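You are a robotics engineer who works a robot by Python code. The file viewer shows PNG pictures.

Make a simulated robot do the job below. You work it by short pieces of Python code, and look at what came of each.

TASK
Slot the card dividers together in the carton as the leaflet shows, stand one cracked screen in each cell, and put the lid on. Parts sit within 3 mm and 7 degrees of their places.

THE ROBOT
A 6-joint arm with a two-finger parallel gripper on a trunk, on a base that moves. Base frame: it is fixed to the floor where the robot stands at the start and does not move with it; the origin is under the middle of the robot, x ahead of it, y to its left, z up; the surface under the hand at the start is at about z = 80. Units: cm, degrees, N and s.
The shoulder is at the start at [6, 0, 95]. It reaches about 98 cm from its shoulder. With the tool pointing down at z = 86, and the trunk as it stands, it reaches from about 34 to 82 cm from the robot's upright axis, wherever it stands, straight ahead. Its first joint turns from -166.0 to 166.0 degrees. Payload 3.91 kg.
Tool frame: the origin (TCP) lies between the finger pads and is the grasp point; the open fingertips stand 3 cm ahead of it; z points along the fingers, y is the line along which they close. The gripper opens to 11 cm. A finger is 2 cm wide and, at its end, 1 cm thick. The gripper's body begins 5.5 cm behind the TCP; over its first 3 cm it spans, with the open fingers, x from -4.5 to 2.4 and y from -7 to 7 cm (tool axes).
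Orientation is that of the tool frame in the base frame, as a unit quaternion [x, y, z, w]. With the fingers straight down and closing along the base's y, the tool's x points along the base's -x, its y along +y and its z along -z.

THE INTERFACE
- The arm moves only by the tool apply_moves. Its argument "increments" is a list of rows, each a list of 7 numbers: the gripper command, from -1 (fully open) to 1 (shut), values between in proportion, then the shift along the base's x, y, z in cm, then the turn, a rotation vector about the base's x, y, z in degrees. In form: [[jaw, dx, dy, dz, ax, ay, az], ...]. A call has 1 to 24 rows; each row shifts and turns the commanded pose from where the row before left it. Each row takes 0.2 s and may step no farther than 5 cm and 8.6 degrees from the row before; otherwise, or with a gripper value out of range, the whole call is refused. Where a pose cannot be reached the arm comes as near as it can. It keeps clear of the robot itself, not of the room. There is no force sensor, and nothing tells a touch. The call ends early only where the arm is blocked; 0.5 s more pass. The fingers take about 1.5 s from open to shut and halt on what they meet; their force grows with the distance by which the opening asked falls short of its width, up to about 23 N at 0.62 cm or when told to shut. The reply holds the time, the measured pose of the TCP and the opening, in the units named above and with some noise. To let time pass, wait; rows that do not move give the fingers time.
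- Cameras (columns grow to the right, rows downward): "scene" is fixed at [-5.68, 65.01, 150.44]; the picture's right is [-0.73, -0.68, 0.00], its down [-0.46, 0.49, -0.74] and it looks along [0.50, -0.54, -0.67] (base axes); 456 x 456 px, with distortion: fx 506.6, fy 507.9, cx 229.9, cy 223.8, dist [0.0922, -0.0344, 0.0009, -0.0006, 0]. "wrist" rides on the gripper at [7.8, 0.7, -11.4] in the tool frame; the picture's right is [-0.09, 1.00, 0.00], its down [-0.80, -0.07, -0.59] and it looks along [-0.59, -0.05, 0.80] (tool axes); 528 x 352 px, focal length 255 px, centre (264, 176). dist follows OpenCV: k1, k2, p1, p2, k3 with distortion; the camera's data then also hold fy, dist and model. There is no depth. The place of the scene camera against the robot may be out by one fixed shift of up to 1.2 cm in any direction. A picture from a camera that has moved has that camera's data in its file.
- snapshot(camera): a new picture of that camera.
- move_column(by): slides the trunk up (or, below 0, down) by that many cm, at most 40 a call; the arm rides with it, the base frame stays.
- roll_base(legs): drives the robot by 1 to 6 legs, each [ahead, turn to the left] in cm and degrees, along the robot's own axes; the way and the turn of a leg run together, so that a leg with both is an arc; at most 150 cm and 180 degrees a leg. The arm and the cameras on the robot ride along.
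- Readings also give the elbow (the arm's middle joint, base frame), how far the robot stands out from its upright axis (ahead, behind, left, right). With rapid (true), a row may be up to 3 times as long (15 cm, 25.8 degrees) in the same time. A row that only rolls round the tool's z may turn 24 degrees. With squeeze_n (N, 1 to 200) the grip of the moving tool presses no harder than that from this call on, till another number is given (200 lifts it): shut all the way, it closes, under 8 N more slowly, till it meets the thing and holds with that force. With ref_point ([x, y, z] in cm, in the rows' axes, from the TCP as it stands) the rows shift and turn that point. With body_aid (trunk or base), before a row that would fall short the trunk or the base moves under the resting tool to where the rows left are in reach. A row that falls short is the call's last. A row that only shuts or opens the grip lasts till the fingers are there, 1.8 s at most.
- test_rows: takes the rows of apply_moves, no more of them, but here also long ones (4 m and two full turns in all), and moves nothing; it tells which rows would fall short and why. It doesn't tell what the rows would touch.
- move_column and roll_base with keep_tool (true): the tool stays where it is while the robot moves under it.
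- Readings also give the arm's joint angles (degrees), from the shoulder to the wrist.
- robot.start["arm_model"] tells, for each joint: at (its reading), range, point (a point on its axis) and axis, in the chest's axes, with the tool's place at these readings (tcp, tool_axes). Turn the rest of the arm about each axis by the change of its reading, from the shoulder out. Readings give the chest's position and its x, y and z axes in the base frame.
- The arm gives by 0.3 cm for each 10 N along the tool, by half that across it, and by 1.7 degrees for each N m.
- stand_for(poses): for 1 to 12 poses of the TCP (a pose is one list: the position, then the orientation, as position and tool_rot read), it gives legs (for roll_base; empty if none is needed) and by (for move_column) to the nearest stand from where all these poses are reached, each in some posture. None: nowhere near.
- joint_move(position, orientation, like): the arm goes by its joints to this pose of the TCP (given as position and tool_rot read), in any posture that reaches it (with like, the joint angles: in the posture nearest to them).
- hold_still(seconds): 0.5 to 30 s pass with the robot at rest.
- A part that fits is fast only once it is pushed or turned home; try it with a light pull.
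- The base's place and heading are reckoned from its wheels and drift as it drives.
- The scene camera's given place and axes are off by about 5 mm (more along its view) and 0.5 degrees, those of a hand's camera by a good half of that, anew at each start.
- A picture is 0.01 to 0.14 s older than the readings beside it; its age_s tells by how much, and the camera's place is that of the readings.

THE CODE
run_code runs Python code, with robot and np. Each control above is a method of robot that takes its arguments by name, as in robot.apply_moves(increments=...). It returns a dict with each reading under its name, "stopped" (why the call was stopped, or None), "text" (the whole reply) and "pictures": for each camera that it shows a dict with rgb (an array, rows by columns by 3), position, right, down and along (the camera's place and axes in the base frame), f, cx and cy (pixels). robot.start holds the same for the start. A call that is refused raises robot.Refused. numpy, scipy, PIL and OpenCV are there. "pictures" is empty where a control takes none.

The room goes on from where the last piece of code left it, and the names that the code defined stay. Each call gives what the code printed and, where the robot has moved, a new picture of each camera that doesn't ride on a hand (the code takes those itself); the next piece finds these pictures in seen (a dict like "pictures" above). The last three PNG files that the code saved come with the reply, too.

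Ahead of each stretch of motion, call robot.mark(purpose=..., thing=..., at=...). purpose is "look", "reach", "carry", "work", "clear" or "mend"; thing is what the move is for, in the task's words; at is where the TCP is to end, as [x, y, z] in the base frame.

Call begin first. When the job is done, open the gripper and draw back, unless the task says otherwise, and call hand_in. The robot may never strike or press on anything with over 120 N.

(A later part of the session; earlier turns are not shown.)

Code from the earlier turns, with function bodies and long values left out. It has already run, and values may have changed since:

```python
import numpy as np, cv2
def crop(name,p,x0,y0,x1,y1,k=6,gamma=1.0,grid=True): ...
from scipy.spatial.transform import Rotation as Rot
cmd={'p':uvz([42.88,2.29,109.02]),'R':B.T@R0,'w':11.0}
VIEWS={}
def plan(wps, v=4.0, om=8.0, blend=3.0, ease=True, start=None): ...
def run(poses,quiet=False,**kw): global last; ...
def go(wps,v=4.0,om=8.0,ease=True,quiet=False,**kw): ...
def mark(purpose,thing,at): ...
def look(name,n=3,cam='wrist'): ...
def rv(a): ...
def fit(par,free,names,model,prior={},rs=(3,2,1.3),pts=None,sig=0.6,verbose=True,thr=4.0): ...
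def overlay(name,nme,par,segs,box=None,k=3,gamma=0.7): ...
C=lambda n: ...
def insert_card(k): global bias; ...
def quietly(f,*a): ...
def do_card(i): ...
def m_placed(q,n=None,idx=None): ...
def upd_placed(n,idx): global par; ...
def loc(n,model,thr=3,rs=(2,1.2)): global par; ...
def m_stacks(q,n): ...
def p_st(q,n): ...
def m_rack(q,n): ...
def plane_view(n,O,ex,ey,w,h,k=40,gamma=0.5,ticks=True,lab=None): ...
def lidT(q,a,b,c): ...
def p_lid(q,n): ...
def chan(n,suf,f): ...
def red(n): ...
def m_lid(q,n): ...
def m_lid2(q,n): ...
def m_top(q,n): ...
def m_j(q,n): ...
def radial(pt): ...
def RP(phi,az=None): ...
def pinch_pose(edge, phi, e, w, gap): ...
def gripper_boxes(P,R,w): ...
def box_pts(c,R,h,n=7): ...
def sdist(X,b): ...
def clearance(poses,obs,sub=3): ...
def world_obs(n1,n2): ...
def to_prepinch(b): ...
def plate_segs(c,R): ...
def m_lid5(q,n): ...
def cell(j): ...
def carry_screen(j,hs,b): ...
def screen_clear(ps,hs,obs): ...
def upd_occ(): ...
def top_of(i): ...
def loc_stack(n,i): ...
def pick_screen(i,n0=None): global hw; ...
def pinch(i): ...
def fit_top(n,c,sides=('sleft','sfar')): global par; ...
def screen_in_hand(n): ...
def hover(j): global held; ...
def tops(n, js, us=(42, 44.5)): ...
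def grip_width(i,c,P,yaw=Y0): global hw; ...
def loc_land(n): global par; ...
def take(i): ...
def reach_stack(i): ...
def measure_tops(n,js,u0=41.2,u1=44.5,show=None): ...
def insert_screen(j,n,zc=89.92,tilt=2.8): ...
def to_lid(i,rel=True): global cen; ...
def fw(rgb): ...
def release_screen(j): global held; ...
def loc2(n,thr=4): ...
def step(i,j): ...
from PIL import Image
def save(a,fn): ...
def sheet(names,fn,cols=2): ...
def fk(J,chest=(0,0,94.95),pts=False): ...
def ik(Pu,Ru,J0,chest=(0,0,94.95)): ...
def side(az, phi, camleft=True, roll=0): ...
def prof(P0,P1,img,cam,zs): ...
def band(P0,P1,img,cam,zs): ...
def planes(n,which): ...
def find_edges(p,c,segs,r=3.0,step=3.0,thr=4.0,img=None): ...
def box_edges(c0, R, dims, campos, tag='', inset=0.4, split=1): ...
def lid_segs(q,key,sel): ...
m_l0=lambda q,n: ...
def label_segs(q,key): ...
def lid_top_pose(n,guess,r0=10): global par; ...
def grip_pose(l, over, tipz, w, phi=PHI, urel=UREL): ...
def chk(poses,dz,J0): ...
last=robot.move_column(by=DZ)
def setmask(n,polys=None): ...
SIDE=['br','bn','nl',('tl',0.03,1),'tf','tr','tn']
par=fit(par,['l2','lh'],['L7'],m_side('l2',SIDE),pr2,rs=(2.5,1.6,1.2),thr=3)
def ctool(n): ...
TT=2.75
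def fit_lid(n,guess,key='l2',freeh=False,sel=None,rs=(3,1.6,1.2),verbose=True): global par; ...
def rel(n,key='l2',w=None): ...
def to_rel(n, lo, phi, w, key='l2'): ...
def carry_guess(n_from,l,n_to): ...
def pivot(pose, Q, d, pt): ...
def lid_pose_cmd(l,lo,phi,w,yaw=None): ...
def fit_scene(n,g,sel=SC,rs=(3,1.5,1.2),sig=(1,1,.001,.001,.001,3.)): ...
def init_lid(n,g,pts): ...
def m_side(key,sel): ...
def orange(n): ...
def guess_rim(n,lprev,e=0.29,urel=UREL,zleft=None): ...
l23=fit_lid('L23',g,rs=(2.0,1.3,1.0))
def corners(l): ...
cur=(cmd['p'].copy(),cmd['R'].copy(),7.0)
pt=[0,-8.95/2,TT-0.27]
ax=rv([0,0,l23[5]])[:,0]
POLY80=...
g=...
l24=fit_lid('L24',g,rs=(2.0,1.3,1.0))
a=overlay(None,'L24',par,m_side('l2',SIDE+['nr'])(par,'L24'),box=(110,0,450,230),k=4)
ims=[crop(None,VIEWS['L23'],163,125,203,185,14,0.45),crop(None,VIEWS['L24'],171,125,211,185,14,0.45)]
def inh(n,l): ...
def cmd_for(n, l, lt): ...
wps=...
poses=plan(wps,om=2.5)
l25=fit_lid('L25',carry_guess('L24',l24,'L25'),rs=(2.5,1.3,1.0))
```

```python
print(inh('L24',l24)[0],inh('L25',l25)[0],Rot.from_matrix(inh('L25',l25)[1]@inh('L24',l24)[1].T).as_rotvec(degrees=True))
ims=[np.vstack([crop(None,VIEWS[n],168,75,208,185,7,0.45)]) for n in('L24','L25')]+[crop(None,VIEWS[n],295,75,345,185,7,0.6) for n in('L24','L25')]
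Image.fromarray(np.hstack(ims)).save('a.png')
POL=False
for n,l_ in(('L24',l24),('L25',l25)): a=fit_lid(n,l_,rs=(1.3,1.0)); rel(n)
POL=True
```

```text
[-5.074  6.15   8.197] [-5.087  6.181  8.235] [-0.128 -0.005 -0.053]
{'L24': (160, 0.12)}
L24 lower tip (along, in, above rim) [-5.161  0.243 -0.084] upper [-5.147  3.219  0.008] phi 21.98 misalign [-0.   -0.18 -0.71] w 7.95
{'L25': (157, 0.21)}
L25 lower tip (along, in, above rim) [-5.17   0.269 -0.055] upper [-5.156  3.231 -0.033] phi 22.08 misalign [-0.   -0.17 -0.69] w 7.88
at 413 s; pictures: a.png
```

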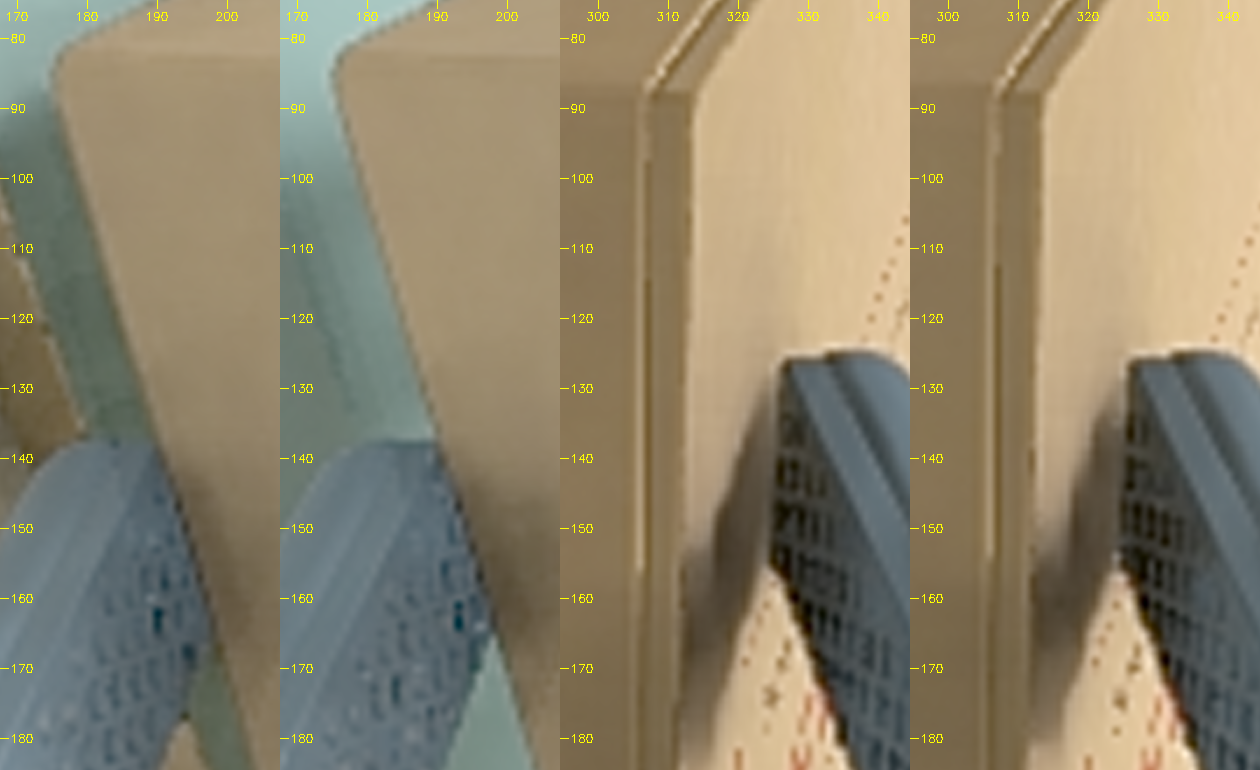

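```python
POL=False; l25=fit_lid('L25',l25,rs=(1.3,1.0))
wps=[cmd_for('L25',l25,[47.6,-8,97.4,0,0,-0.2])+(2.5,),cmd_for('L25',l25,[47.55,4.5,97.2,0,0,-0.2])+(2.5,),cmd_for('L25',l25,[47.55,5.8,96.7,0,0,-0.2])+(1.0,)]
poses=plan(wps,om=2.5); print(len(poses)); print(np.round(chk(poses,9.1,last['joint angles'])[:,:7],1)[::3])
run(poses)
look('M0',5); look('M0s',7,'scene'); setmask('M0',POLY80); orange('M0')
m0_=fit_lid('M0',carry_guess('L25',l25,'M0'),rs=(1.5,1.0)); print(m0_); rel('M0'); print(corners(m0_))
def carton_segs(b,sel):
    E={e[0]:e for e in box_edges(b[:3],rv(b[3:]),[par['boxd'][0],par['boxd'][1],3.88],np.zeros(3),inset=0.6)}; out=[]
    for s in sel:
        nm,a,b_=(s,0,1) if isinstance(s,str) else s
        e=E[nm]; out.append(('c'+nm,e[1]+a*(e[2]-e[1]),e[1]+b_*(e[2]-e[1]),None))
    return out
CB=np.array([47.515,5.838,85.434,0,0,-0.195])
overlay('a.png','M0',par,m_side('l2',SIDE+['nr'])(par,'M0')+carton_segs(CB,['tr','br','tn','bn','nr','nl']),box=(60,0,380,230),k=5)
save(cv2.resize(VIEWS['M0s']['rgb'][130:300,130:300],None,fx=6,fy=6,interpolation=cv2.INTER_CUBIC),'b.png')
```

```text
{'L25': (157, 0.21)}
12
[[ 39.2  48.2  91.4  37.7  99.9 -64.9   0. ]
 [ 35.2  41.9 105.   40.5  92.5 -67.8   0. ]
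 [ 29.4  37.3 115.5  45.6  86.  -69.8   0. ]
 [ 22.1  34.3 123.5  52.4  80.6 -71.4   0. ]]
t 415.7 at [42.366 -3.828 94.36 ] err [0.102 0.471 0.4  ] rot err [ 0.019 -0.037 -0.128] w 7.88 J [19.8, 33.6, 0.0, 125.3, 54.8, 79.2, -71.9]
{'M0': (158, 0.17)}
[47.563  5.991 96.95  -0.204 -0.195 -0.175]
M0 lower tip (along, in, above rim) [-5.189  0.279 -0.054] upper [-5.166  3.239 -0.031] phi 22.06 misalign [-0.   -0.13 -0.79] w 7.88
[[38.117 -3.037 89.67 ]
 [57.003 -3.095 89.735]
 [57.058 14.967 89.67 ]
 [38.172 15.024 89.606]]
at 416 s; pictures: scene, a.png, b.png
```

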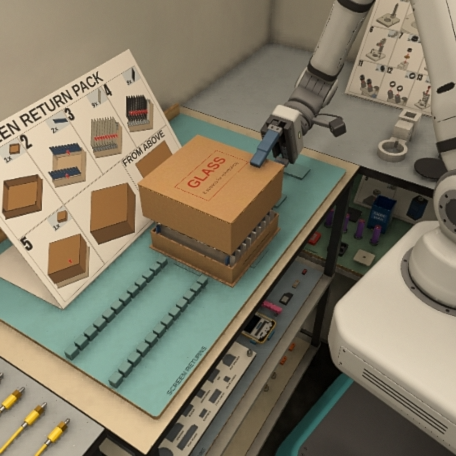

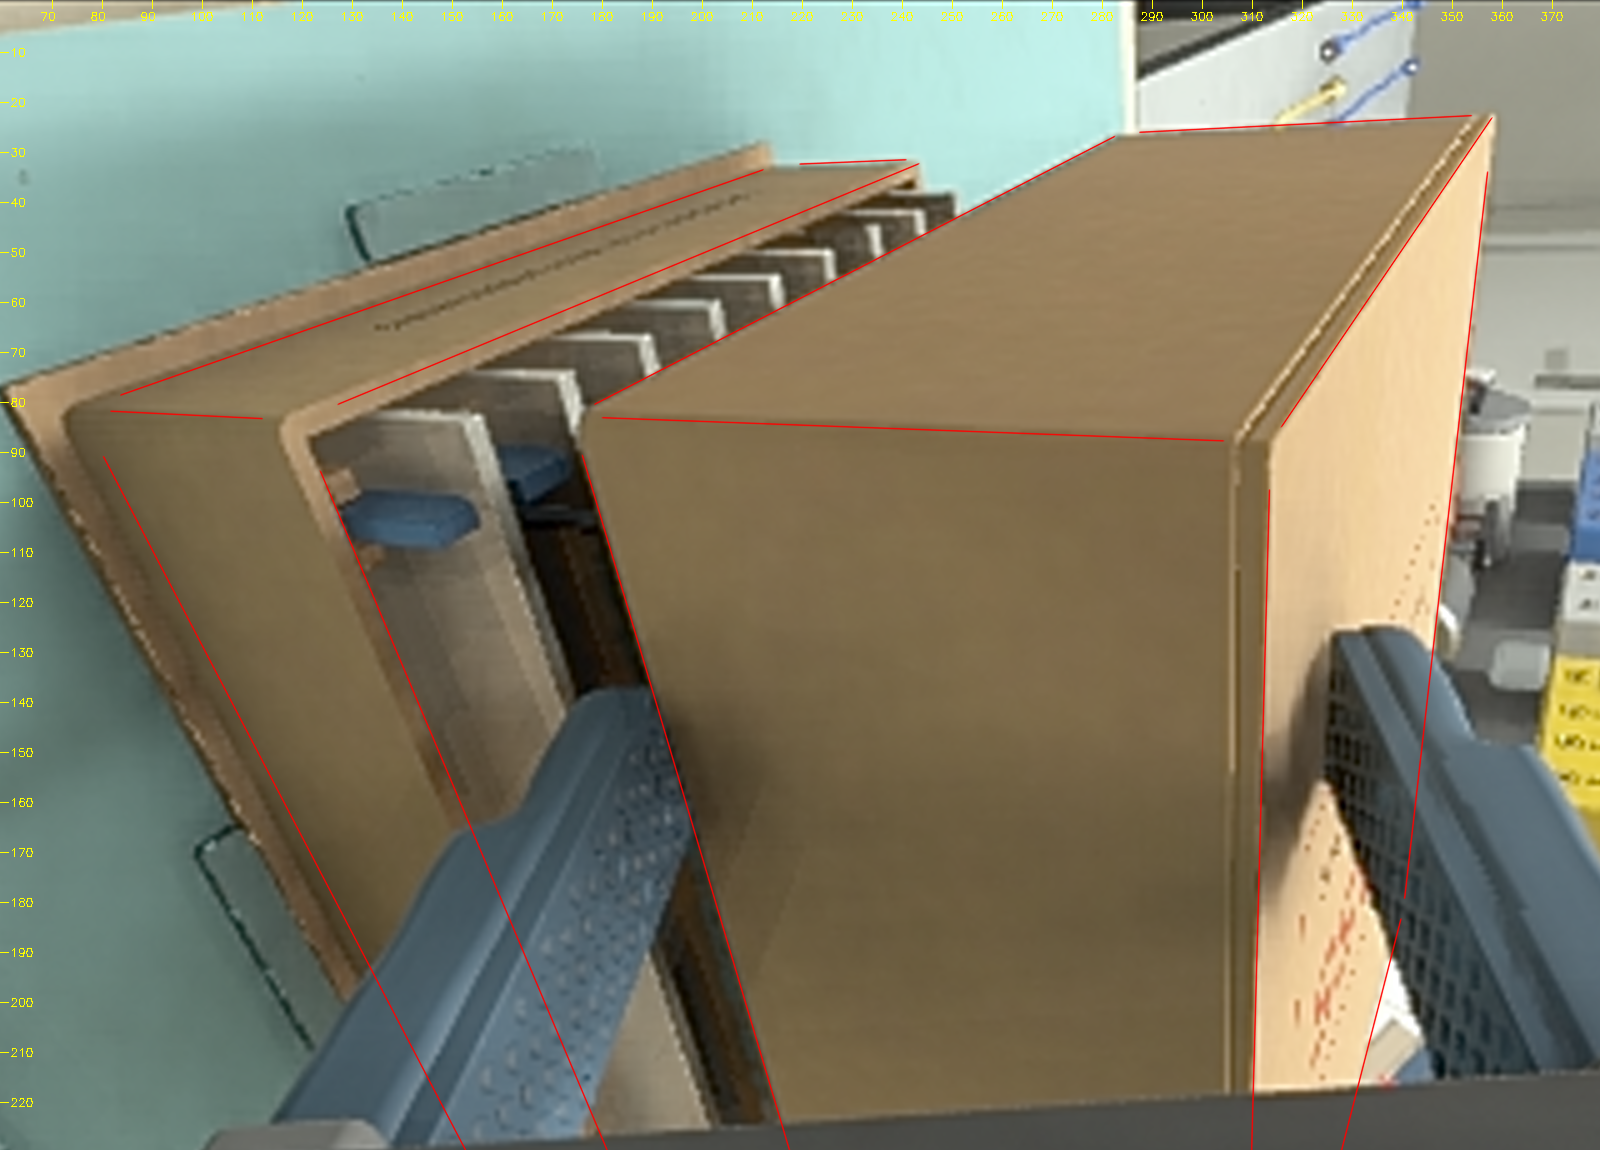

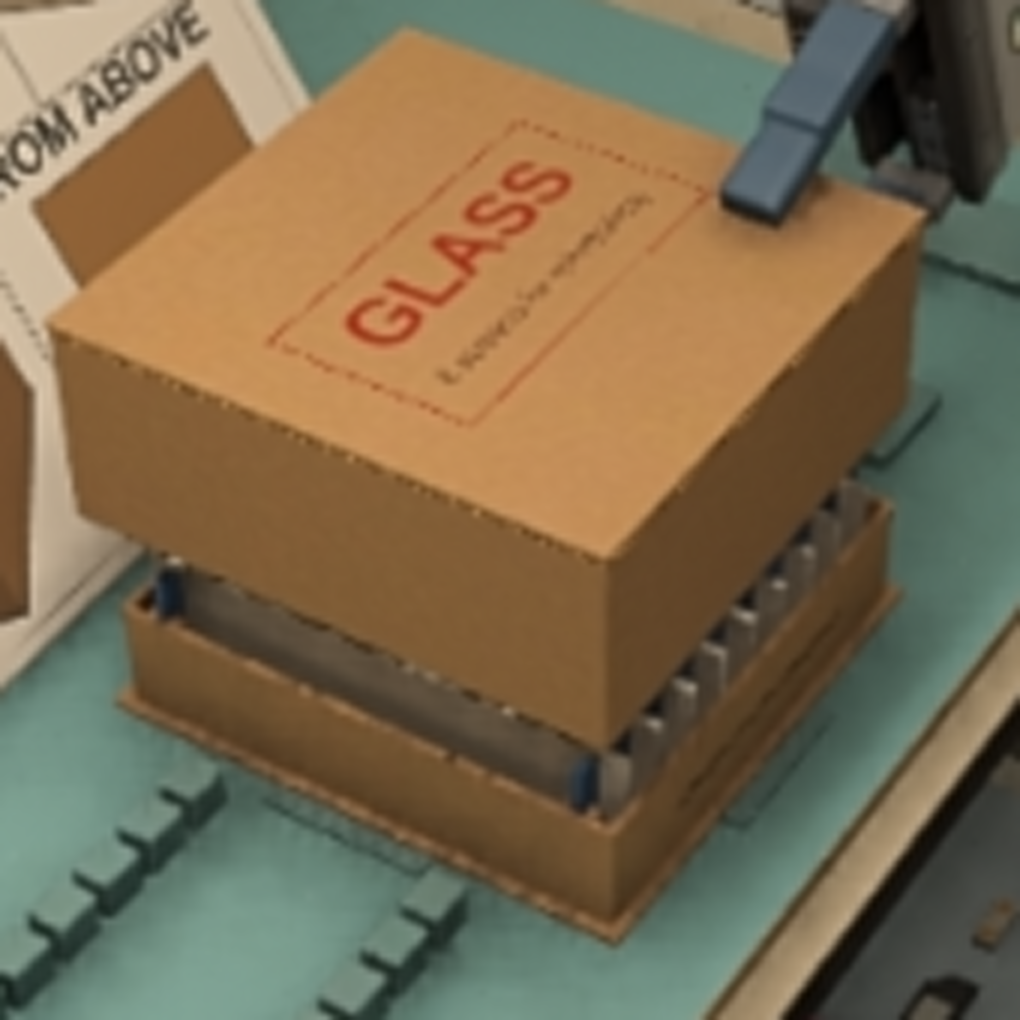

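```python
par['cb']=CB+[0,0,-0.27,0,0,0]; par['cf']=np.array([0.5,3.88,4.17])
def carton_model(q,key,sel):
    b=q[key]; R=rv(b[3:]); Lu,Lv=par['boxd'][:2]/2; f,hw_,hb=q['cf']; t=0.31
    T=lambda x,y,z: b[:3]+R@[x,y,z]
    E={'tr':(T(-Lu+.7,-Lv,0),T(Lu-.7,-Lv,0)),'tn':(T(-Lu,-Lv+.7,0),T(-Lu,Lv-.7,0)),'tl':(T(-Lu+.7,Lv,0),T(Lu-.7,Lv,0)),
       'ir':(T(-Lu+.7,-Lv+t,0),T(Lu-.7,-Lv+t,0)),'in':(T(-Lu+t,-Lv+.7,0),T(-Lu+t,Lv-.7,0)),'il':(T(-Lu+.7,Lv-t,0),T(Lu-.7,Lv-t,0)),
       'br':(T(-Lu+.7,-Lv,-hw_),T(Lu-.7,-Lv,-hw_)),'bn':(T(-Lu,-Lv+.7,-hw_),T(-Lu,Lv-.7,-hw_)),'bl':(T(-Lu+.7,Lv,-hw_),T(Lu-.7,Lv,-hw_)),
       'fr':(T(-Lu,-Lv-f,-hb),T(Lu,-Lv-f,-hb)),'fn':(T(-Lu-f,-Lv,-hb),T(-Lu-f,Lv,-hb)),'fl':(T(-Lu,Lv+f,-hb),T(Lu,Lv+f,-hb)),
       'nl':(T(-Lu,Lv-.35,-.3),T(-Lu,Lv-.35,-3.0)),'snr':(T(-Lu+.07,-Lv+.07,-.4),T(-Lu+.07,-Lv+.07,-3.3)),'sfl':(T(Lu-.12,Lv-.05,-.4),T(Lu-.12,Lv-.05,-3.3)),'snl':(T(-Lu+.1,Lv-.1,-.4),T(-Lu+.1,Lv-.1,-3.5))}
    out=[]
    for s in sel:
        nm,a,b_=(s,0,1) if isinstance(s,str) else s
        e=E[nm]; out.append(('c'+nm,e[0]+a*(e[1]-e[0]),e[0]+b_*(e[1]-e[0]),None))
    return out
CW=[('tr',0,.25),('ir',0.1,.25),'tn',('in',0,.55),('br',0,.4),'bn',('fr',0,.45),'fn','nl']
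overlay('a.png','M0',par,carton_model(par,'cb',CW),box=(55,15,260,215),k=7)
```

```text
at 416 s; pictures: a.png
```

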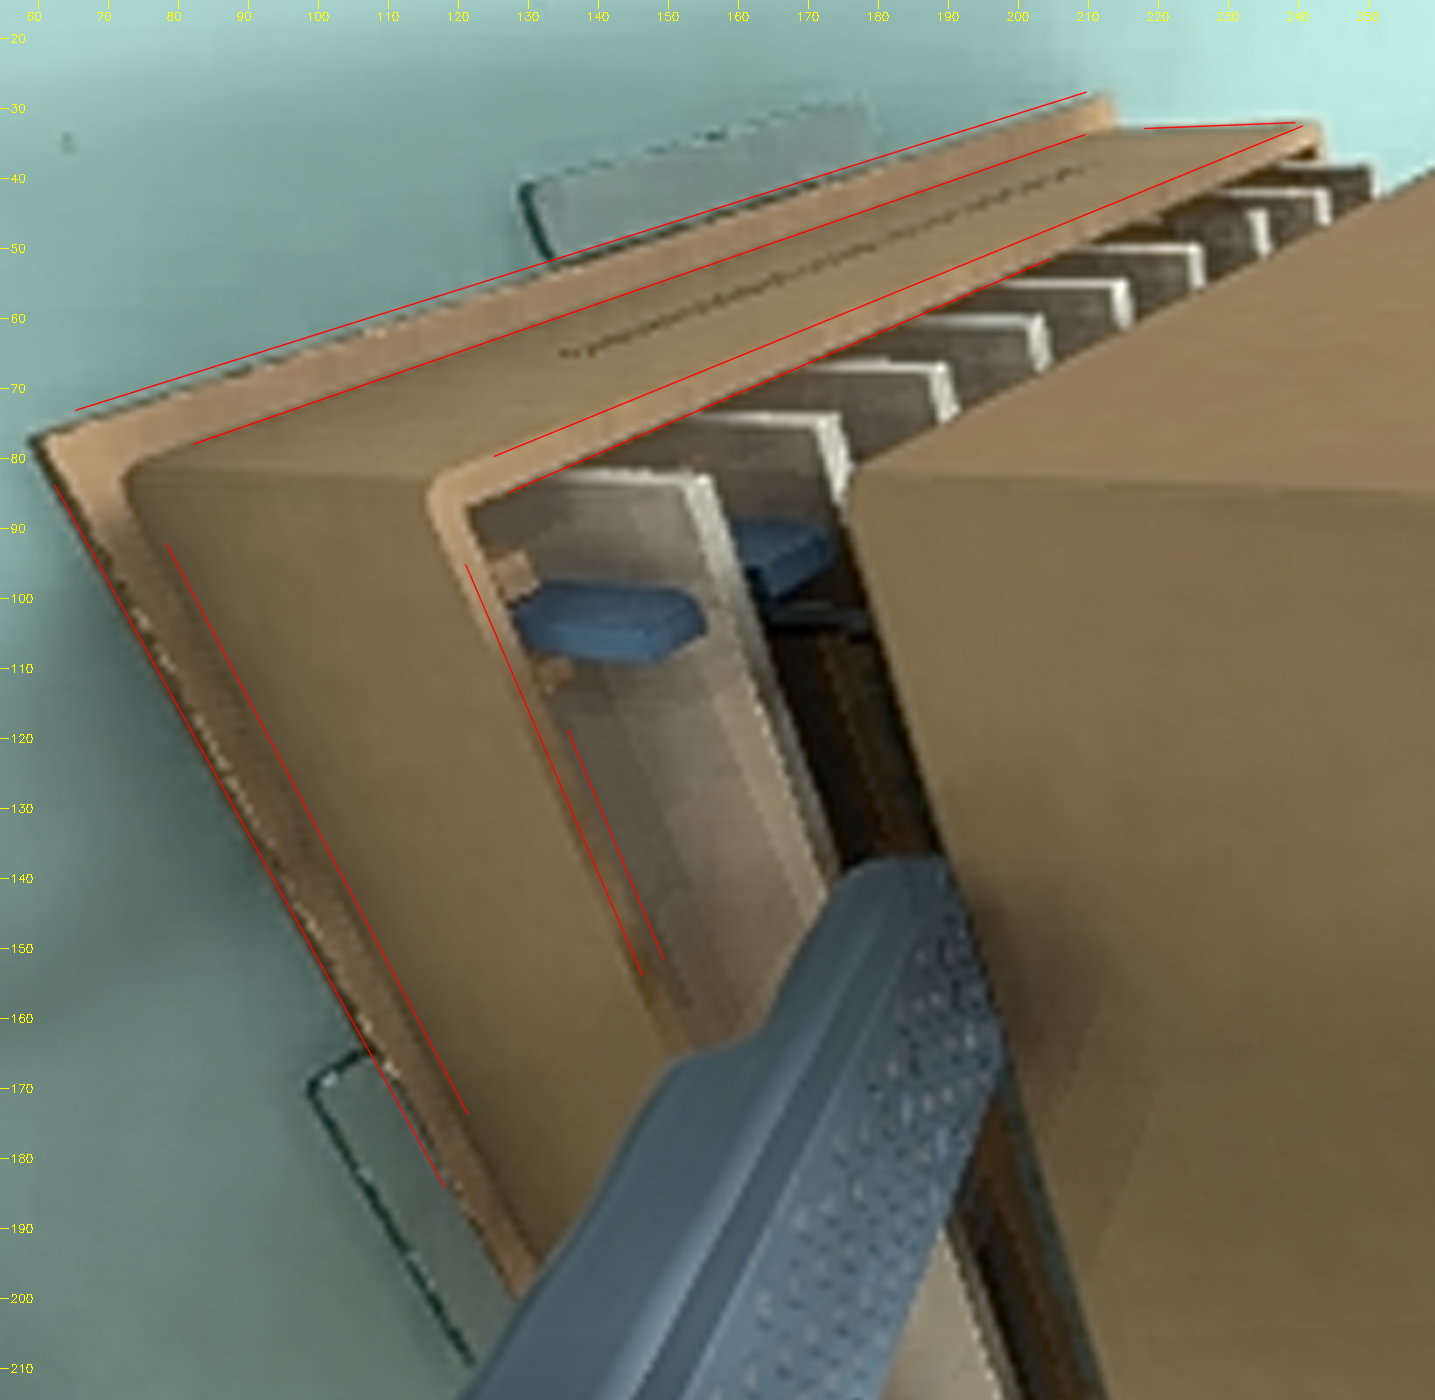

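```python
def lid_abs(q):
    b=q['cb']; Rb=rv(b[3:]); r=q['rl']; Rl=Rb@rv(r[3:])
    # rl: middle of the lid's rim against the middle of the carton's top
    return np.r_[b[:3]+Rb@r[:3]+Rl@[0,0,q['lh'][0]],Rot.from_matrix(Rl).as_rotvec(degrees=True)]
LS=['tn','tl','tf',('tr',0.45,1),'bn','bl']
CS=['tn','tl','fn','fl','bn','bl']
def joint_model(sw,ss,lw=None,ls=None):
    def f_(q,n):
        q=dict(q); q['la']=lid_abs(q); q['lidd']=np.r_[q['lidd'][:2],q['lh']]
        if VIEWS[n]['cam']=='wrist': return lid_segs(q,'la',lw or SIDE)+carton_model(q,'cb',sw)
        return lid_segs(q,'la',ls or LS)+carton_model(q,'cb',ss)
    return f_
def rl_from(l,cb):
    Rb=rv(cb[3:]); Rl=rv(l[3:]); return np.r_[Rb.T@(l[:3]-Rl@[0,0,7.28]-cb[:3]),Rot.from_matrix(Rb.T@Rl).as_rotvec(degrees=True)]
# wrist view alone
q=dict(par); q['cb']=CB+[0.03,-0.1,-0.35,0,0,0]; q['cf']=np.array([0.42,3.88,4.17])
prc={'cb':(q['cb'].copy(),np.array([.5,.5,.5,.5,.5,.5])),'cf':(q['cf'].copy(),np.array([.1,.05,.08]))}
q=fit(q,['cb','cf'],['M0'],lambda q,n: carton_model(q,'cb',CW),prc,rs=(2,1.3,1.0),thr=2); print(q['cb'],q['cf'],fit.sd['cb']); cbw=q['cb'].copy()
print('wrist only rel',rl_from(m0_,cbw))
overlay('a.png','M0',q,carton_model(q,'cb',CW),box=(55,15,260,215),k=6)
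# scene view alone
q2=dict(par); q2['cb']=CB.copy(); q2['cf']=q['cf'].copy(); q2['rl']=rl_from(m0_,cbw)
prs={'cb':(CB.copy(),np.array([.2,.2,.02,.03,.03,.1])),'rl':(q2['rl'].copy(),np.array([1,1,.02,.1,.1,.5]))}
q2=fit(q2,['cb','rl'],['M0s'],joint_model(CW,CS),prs,rs=(1.5,1.0,0.8),thr=2); print(q2['cb'],q2['rl'],fit.sd['rl'])
overlay('b.png','M0s',q2,joint_model(CW,CS)(q2,'M0s'),box=(130,130,295,295),k=8)
```

```text
{'M0': (266, 0.11)}
[47.501  5.745 85.134 -0.013 -0.009 -0.204] [0.449 3.938 3.941] [0.029 0.076 0.109 0.203 0.129 0.053]
wrist only rel [ 0.086  0.219  4.536 -0.191 -0.186  0.03 ]
{'M0s': (296, 0.2)}
[47.493  5.668 85.428  0.007  0.011 -0.234] [ 0.068  0.737  4.526 -0.211 -0.086  0.119] [0.028 0.034 0.019 0.08  0.081 0.149]
at 416 s; pictures: a.png, b.png
```

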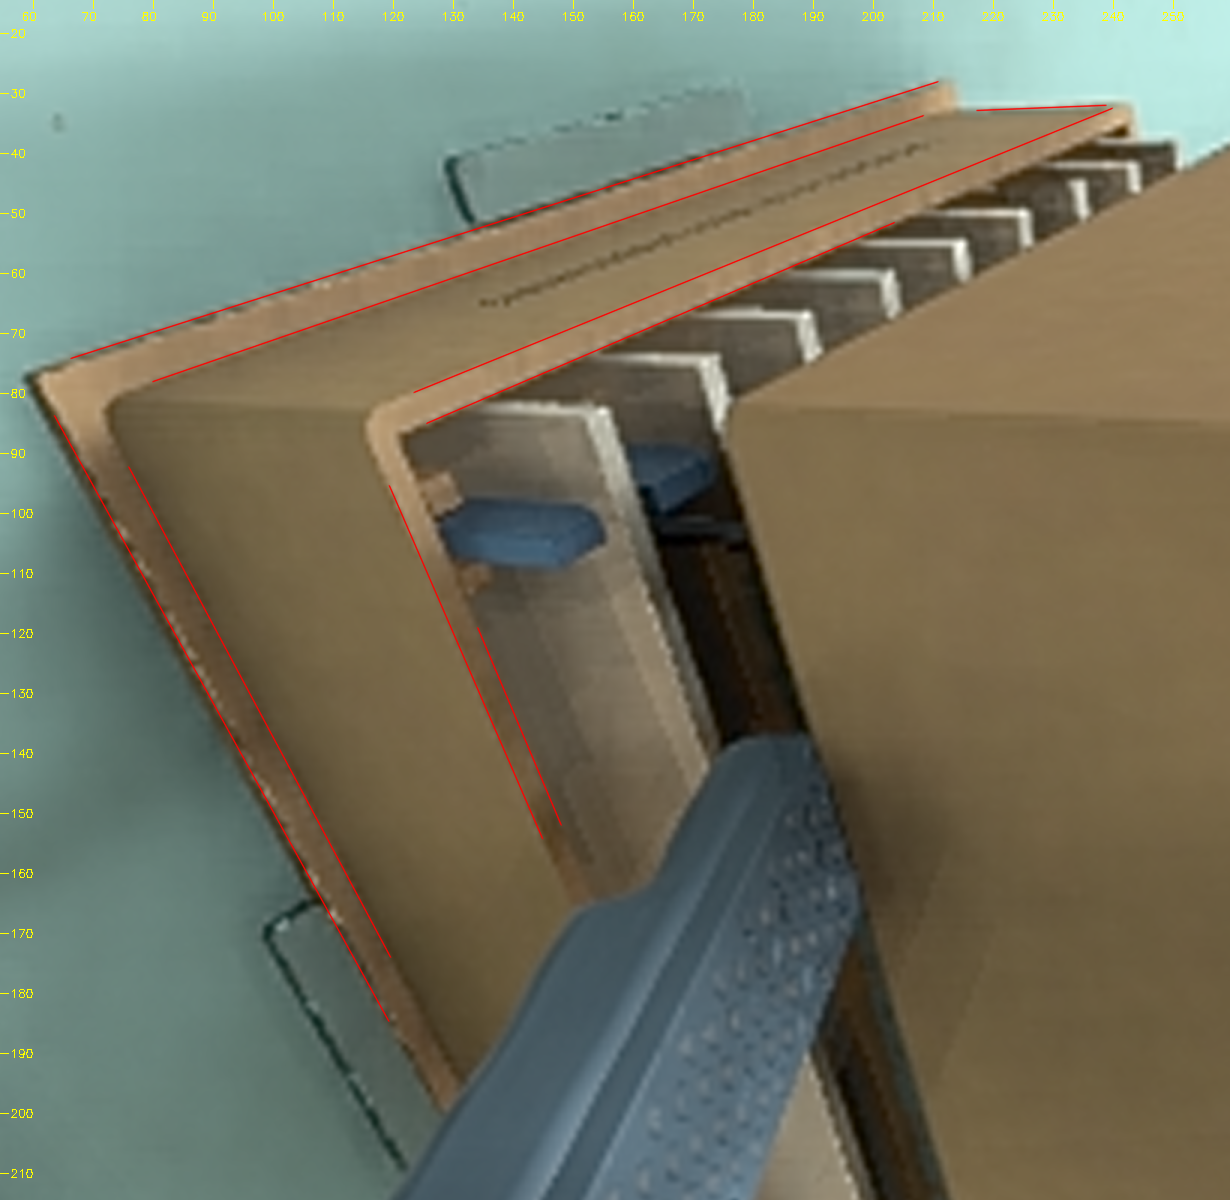

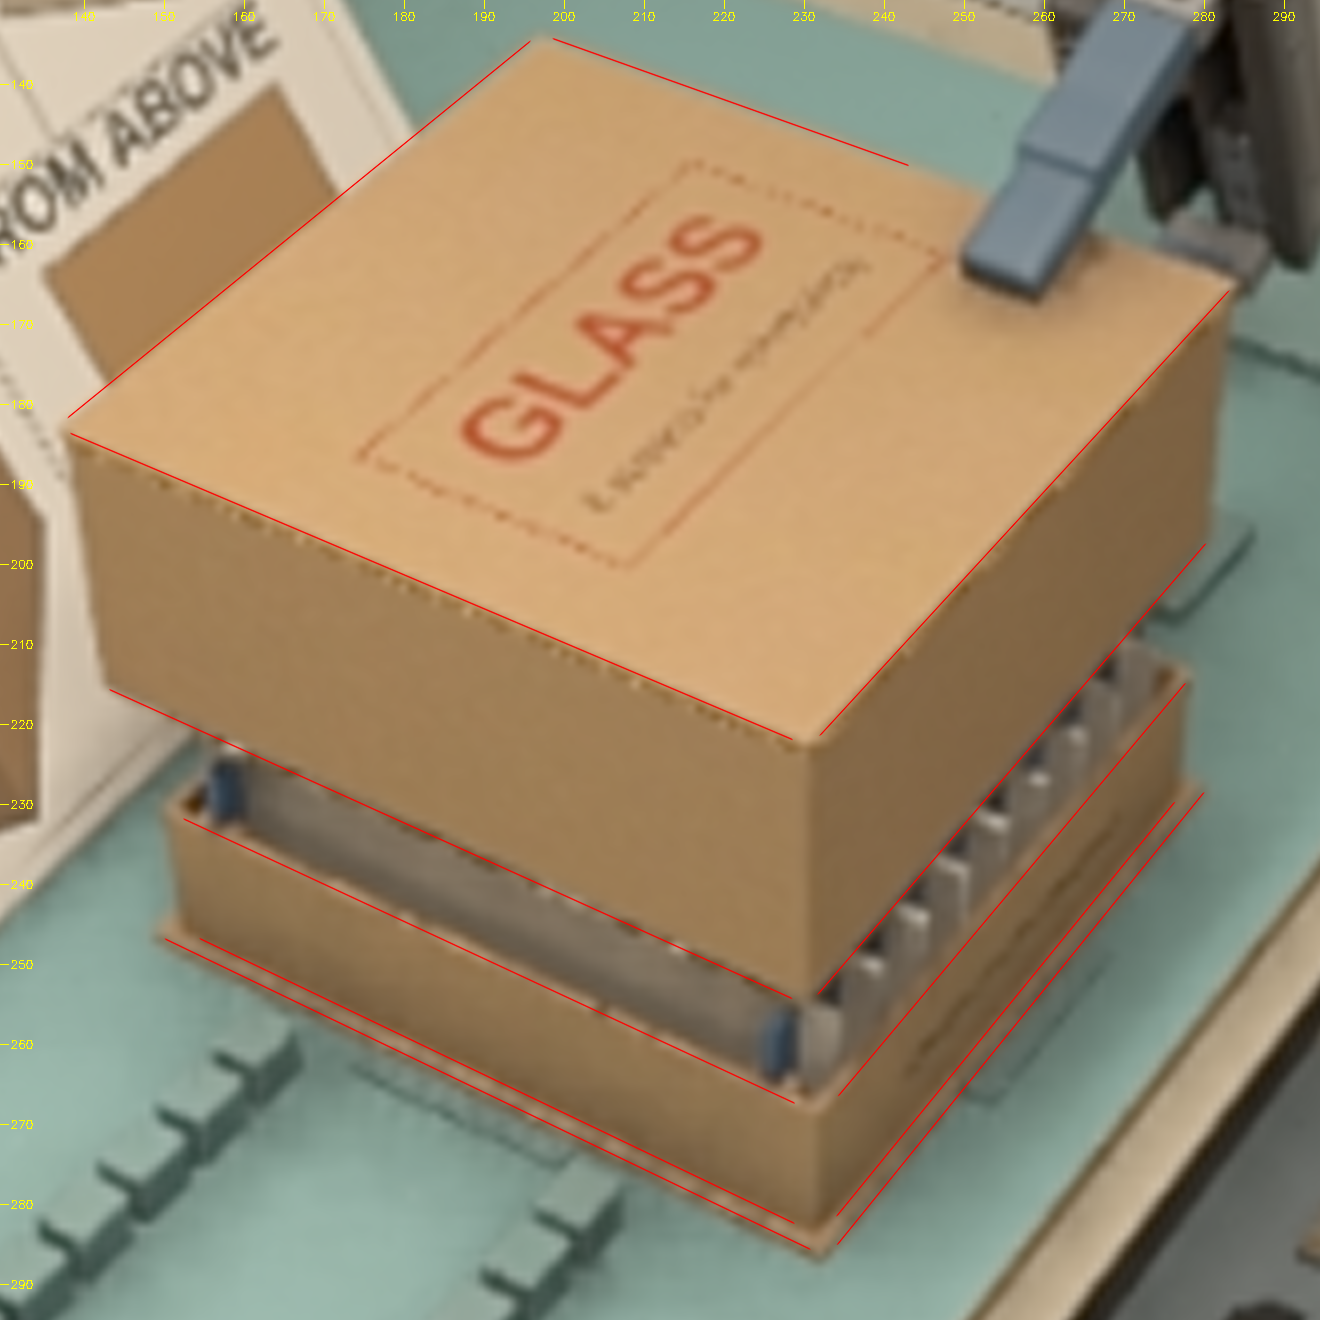

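```python
def abs_from(rl,cb):
    return lid_abs({'cb':np.array(cb),'rl':np.array(rl,float),'lh':np.array([7.28])})
wps=[cmd_for('M0',m0_,abs_from([0.1,0.2,3.4,-1.5,0.4,0],cbw))+(0.7,),cmd_for('M0',m0_,abs_from([0.11,0.22,2.3,-4,1.5,0],cbw))+(0.7,),cmd_for('M0',m0_,abs_from([0.12,0.25,1.45,-4,1.5,0],cbw))+(0.4,)]
go(wps,om=1.2)
look('M1',5); look('M1s',7,'scene'); setmask('M1',POLY80); orange('M1')
m1_=fit_lid('M1',carry_guess('M0',m0_,'M1'),rs=(1.5,1.0)); print(m1_); rel('M1'); print(rl_from(m1_,cbw))
par['cf']=q['cf'].copy(); par['cb']=cbw.copy()
overlay('a.png','M1',par,carton_model(par,'cb',CW)+m_side('l2',SIDE)(par,'M1'),box=(90,10,310,215),k=6)
save(cv2.resize(VIEWS['M1s']['rgb'][140:300,130:300],None,fx=6,fy=6,interpolation=cv2.INTER_CUBIC),'b.png')
```

```text
t 417.5 at [42.706 -3.599 91.98 ] err [0.265 0.331 0.313] rot err [ 0.245 -0.183  0.002] w 7.88 J [18.5, 35.2, 0.0, 125.1, 54.3, 74.8, -71.0]
{'M1': (157, 0.23)}
[47.903  6.453 93.834 -3.78   1.344 -0.046]
M1 lower tip (along, in, above rim) [-5.197  0.248 -0.048] upper [-5.171  3.208 -0.025] phi 22.06 misalign [-0.   -0.11 -0.77] w 7.88
[ 0.23   0.228  1.438 -3.77   1.347  0.158]
at 417 s; pictures: scene, a.png, b.png
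```

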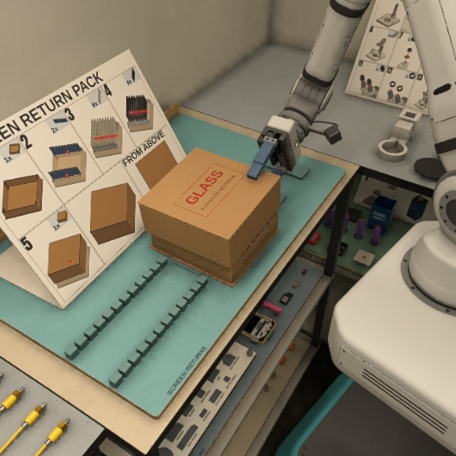

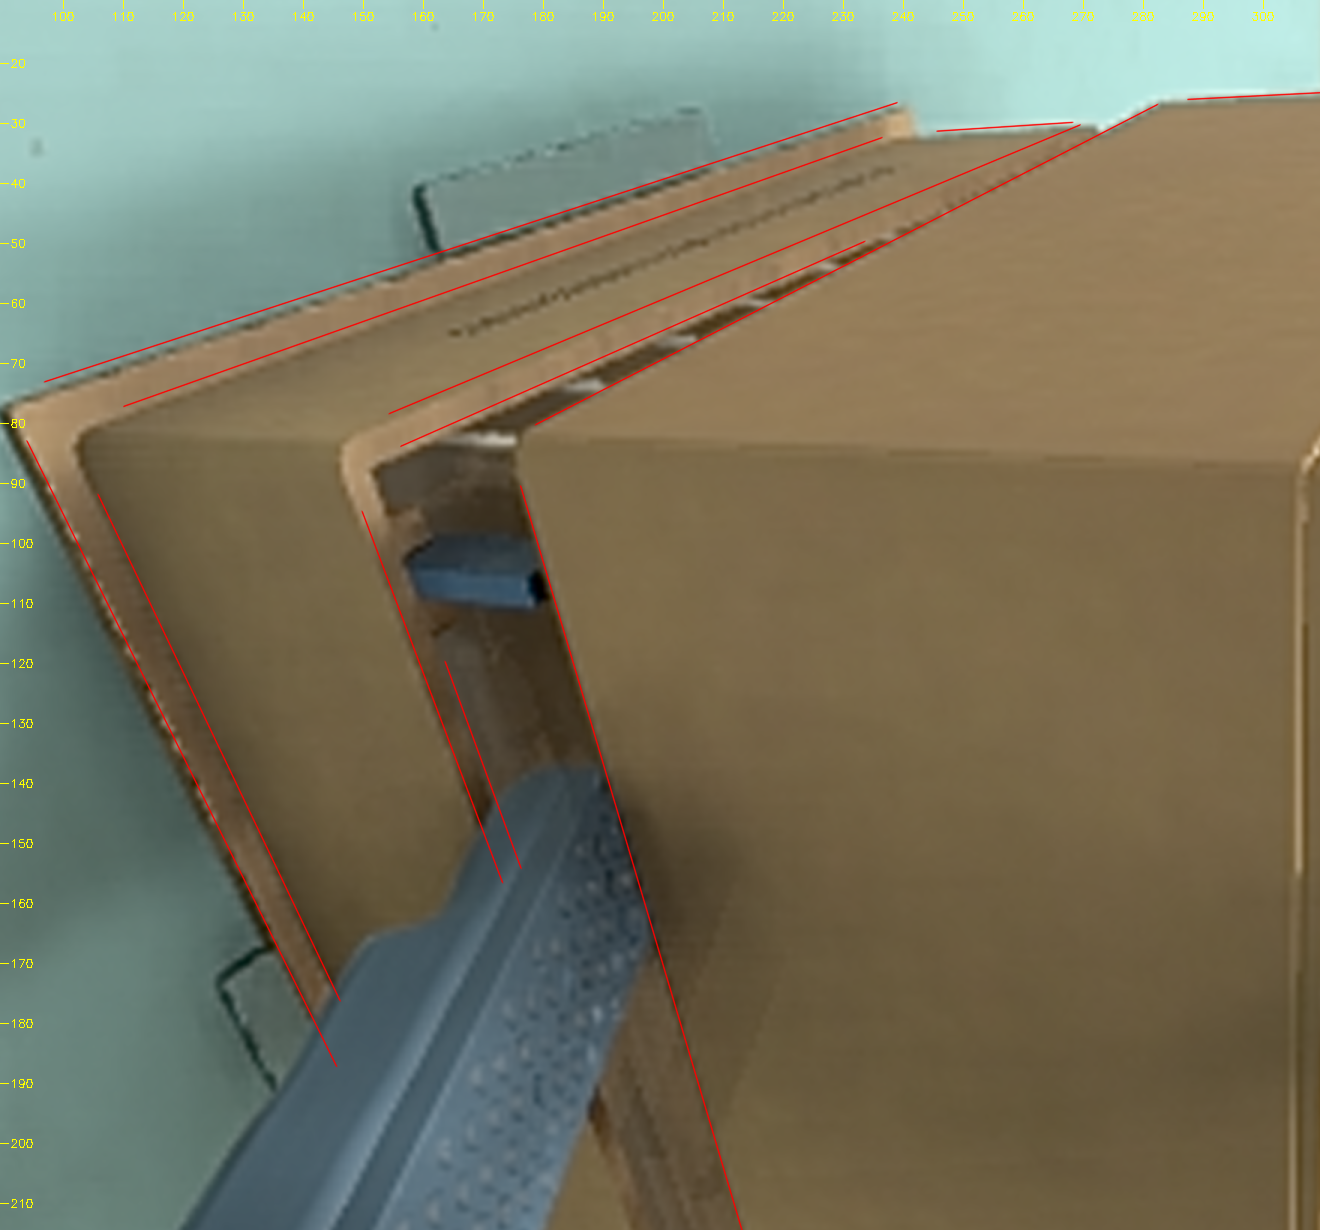

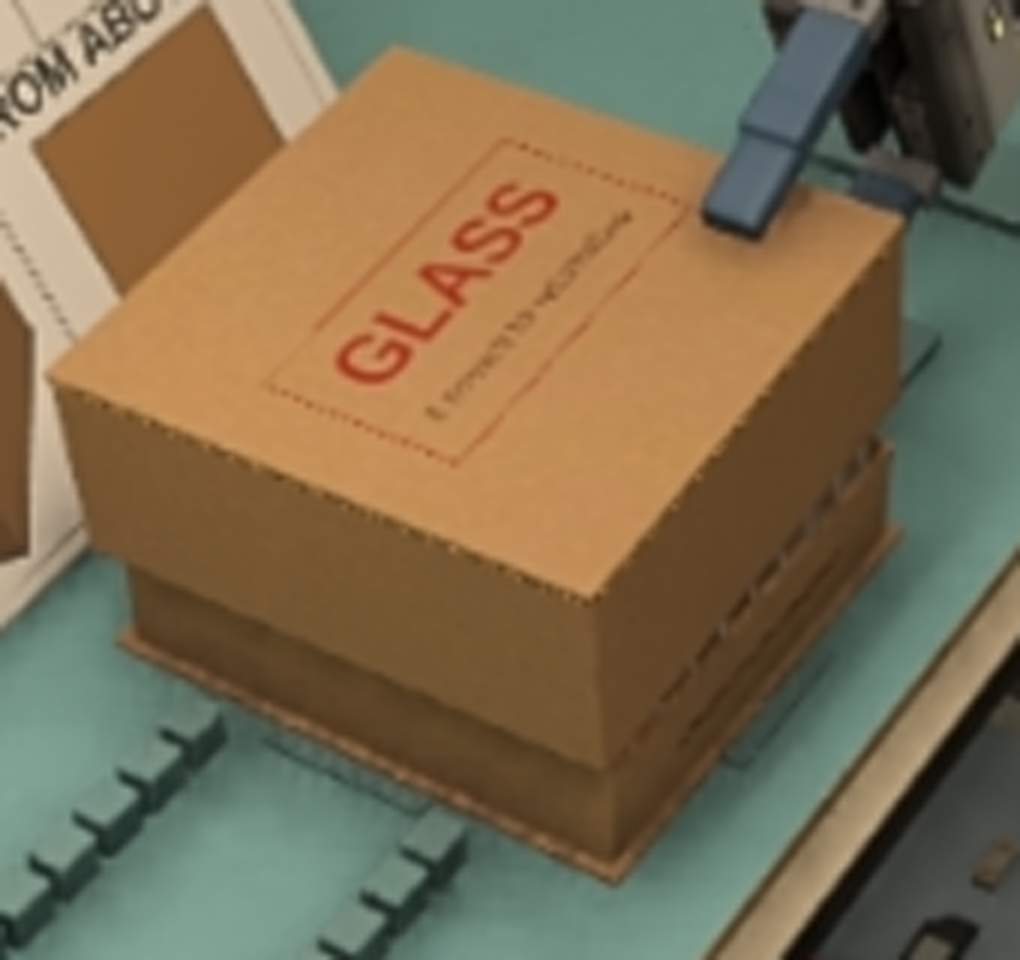

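```python
def vert_sil(c0,R,Lu,Lv,r,a,b,z0,z1,campos,nm):
    cc=np.array([a*(Lu-r),b*(Lv-r)]); d=cc-(R.T@(campos-c0))[:2]; d/=np.linalg.norm(d); nn=np.array([-d[1],d[0]])
    if nn@np.array([a,b])<0: nn=-nn
    p_=cc+r*nn; return (nm,c0+R@[*p_,z0],c0+R@[*p_,z1],None)
par['rr']=np.array([0.3,0.3])
def joint2(q,n,sw=None):
    key=n.rstrip('s'); q=dict(q); q['rl']=q['rl_'+key]; q['la']=la=lid_abs(q); q['lidd']=np.r_[q['lidd'][:2],q['lh']]; cp=VIEWS[n]['position']
    cb=q['cb']; Rb=rv(cb[3:]); Rl=rv(la[3:]); Lu,Lv=par['boxd'][:2]/2; lu,lv=q['lidd'][:2]/2
    if VIEWS[n]['cam']=='wrist':
        S=JW[key]; return lid_segs(q,'la',[s for s in SIDE if s!='nl'])+carton_model(q,'cb',S)+[vert_sil(la[:3],Rl,lu,lv,q['rr'][0],-1,1,-.6,-7,cp,'vl'),vert_sil(cb[:3],Rb,Lu,Lv,q['rr'][1],-1,1,JZ[key],-3.3,cp,'vc')]
    return lid_segs(q,'la',JL[key])+carton_model(q,'cb',JS[key])+[vert_sil(la[:3],Rl,lu,lv,q['rr'][0],1,1,-.6,-6.9,cp,'v1'),vert_sil(la[:3],Rl,lu,lv,q['rr'][0],-1,-1,-1.5,-6.9,cp,'v2'),vert_sil(cb[:3],Rb,Lu,Lv,q['rr'][1],1,1,JZ[key]-.3,-3.2,cp,'v3'),vert_sil(cb[:3],Rb,Lu,Lv,q['rr'][1],-1,-1,JZ[key],-3.2,cp,'v4')]
JW={'M0':[s for s in CW if s!='nl'],'M1':[('tr',0,.15),'tn',('in',0,.45),('br',0,.3),'bn',('fr',0,.35),'fn']}
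JL={'M0':['tn','tl','tf',('tr',0.45,1),'bn','bl'],'M1':['tn','tl','tf',('tr',0.45,1),('bl',0,1)]}
JS={'M0':['fl','fn'],'M1':['fl','fn']}; JZ={'M0':-.3,'M1':-.3}
def carton_model(q,key,sel,scene=False):
    b=q[key]; R=rv(b[3:]); Lu,Lv=par['boxd'][:2]/2; f,hw_,hb=q['cf']; t=0.31
    T=lambda x,y,z: b[:3]+R@[x,y,z]
    E={'tr':(T(-Lu+.7,-Lv,0),T(Lu-.7,-Lv,0)),'tn':(T(-Lu,-Lv+.7,0),T(-Lu,Lv-.7,0)),'tl':(T(-Lu+.7,Lv,0),T(Lu-.7,Lv,0)),
       'ir':(T(-Lu+.7,-Lv+t,0),T(Lu-.7,-Lv+t,0)),'in':(T(-Lu+t,-Lv+.7,0),T(-Lu+t,Lv-.7,0)),
       'br':(T(-Lu+.7,-Lv,-hw_),T(Lu-.7,-Lv,-hw_)),'bn':(T(-Lu,-Lv+.7,-hw_),T(-Lu,Lv-.7,-hw_)),
       'fr':(T(-Lu,-Lv-f,-hw_),T(Lu,-Lv-f,-hw_)),'fn':(T(-Lu-f,-Lv,-hw_),T(-Lu-f,Lv,-hw_)),
       'gl':(T(-Lu,Lv+f,-hb),T(Lu,Lv+f,-hb)),'gn':(T(-Lu-f,-Lv,-hb),T(-Lu-f,Lv,-hb))}
    out=[]
    for s in sel:
        nm,a,b_=(s,0,1) if isinstance(s,str) else s
        e=E[nm]; out.append(('c'+nm,e[0]+a*(e[1]-e[0]),e[0]+b_*(e[1]-e[0]),None))
    return out
JS={'M0':['gl','gn'],'M1':['gl','gn']}
q=dict(par); q['cb']=CB.copy(); q['cf']=np.array([0.44,3.92,4.17])
# hand-pose offsets that put the carton where the wrist-only fit saw it
q['d_M0']=np.r_[CB[:3]-cbw[:3],0,0,0]; q['d_M1']=q['d_M0']+[-0.06,0,0,0,0,0]
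q['rl_M0']=rl_from(m0_,cbw); q['rl_M1']=rl_from(m1_,cbw)+[-0.06,0,0,0,0,0]
def prior_for(q,keys):
    pr={'cb':(CB.copy(),np.array([.08,.08,.08,.05,.05,.05])),'cf':(np.array([0.44,3.92,4.17]),np.array([.1,.06,.08])),'rr':(np.array([.3,.3]),np.array([.1,.1]))}
    for k in keys: pr['d_'+k]=(q['d_'+k].copy(),np.array([.5,.5,.5,.4,.4,.4])); pr['rl_'+k]=(q['rl_'+k].copy(),np.array([1,1,1,1,1,1.]))
    return pr
qa=fit(q,['d_M0','d_M1','rl_M0','rl_M1','cf','rr'],['M0','M1'],joint2,prior_for(q,['M0','M1']),rs=(1.6,1.1,1.0),thr=2)
print('wrist',qa['rl_M0'],qa['rl_M1'],qa['cf'],qa['rr'],fit.sd['rl_M1'])
q=dict(qa); q['rl_M0']=q['rl_M0']+[0,.15,0,0,0,0]; q['rl_M1']=q['rl_M1']+[0,.15,0,0,0,0]
for k in('M0','M1'): q['d_'+k]=q['d_'+k]+[0,.15,0,0,0,0]
qs=fit(q,['cb','rl_M0','rl_M1','rr'],['M0s','M1s'],joint2,{**prior_for(q,[]),**{'rl_'+k:(qa['rl_'+k].copy(),np.array([1,1,.3,.1,.1,.1])) for k in('M0','M1')}},rs=(2,1.2,1.0),thr=1.5)
print('scene',qs['cb'],qs['rl_M0'],qs['rl_M1'],qs['rr'],fit.sd['rl_M1'])
overlay('b.png','M1s',qs,joint2(qs,'M1s'),box=(130,140,295,295),k=8)
overlay('a.png','M1',qa,joint2(qa,'M1'),box=(90,10,370,215),k=5)
```

```text
{'M0': (426, 0.13), 'M1': (386, 0.16)}
wrist [ 0.079  0.243  4.529 -0.11  -0.228  0.142] [ 0.167  0.301  1.411 -3.731  1.429  0.221] [0.451 3.917 4.17 ] [0.298 0.304] [0.031 0.081 0.111 0.207 0.145 0.081]
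{'M0s': (226, 0.12), 'M1s': (201, 0.11)}
scene [47.502  5.79  85.436 -0.031  0.021 -0.207] [ 0.16   0.465  4.371 -0.176 -0.164  0.128] [ 0.194  0.469  1.319 -3.801  1.454  0.228] [0.247 0.333] [0.067 0.086 0.097 0.083 0.086 0.083]
at 417 s; pictures: b.png, a.png
```

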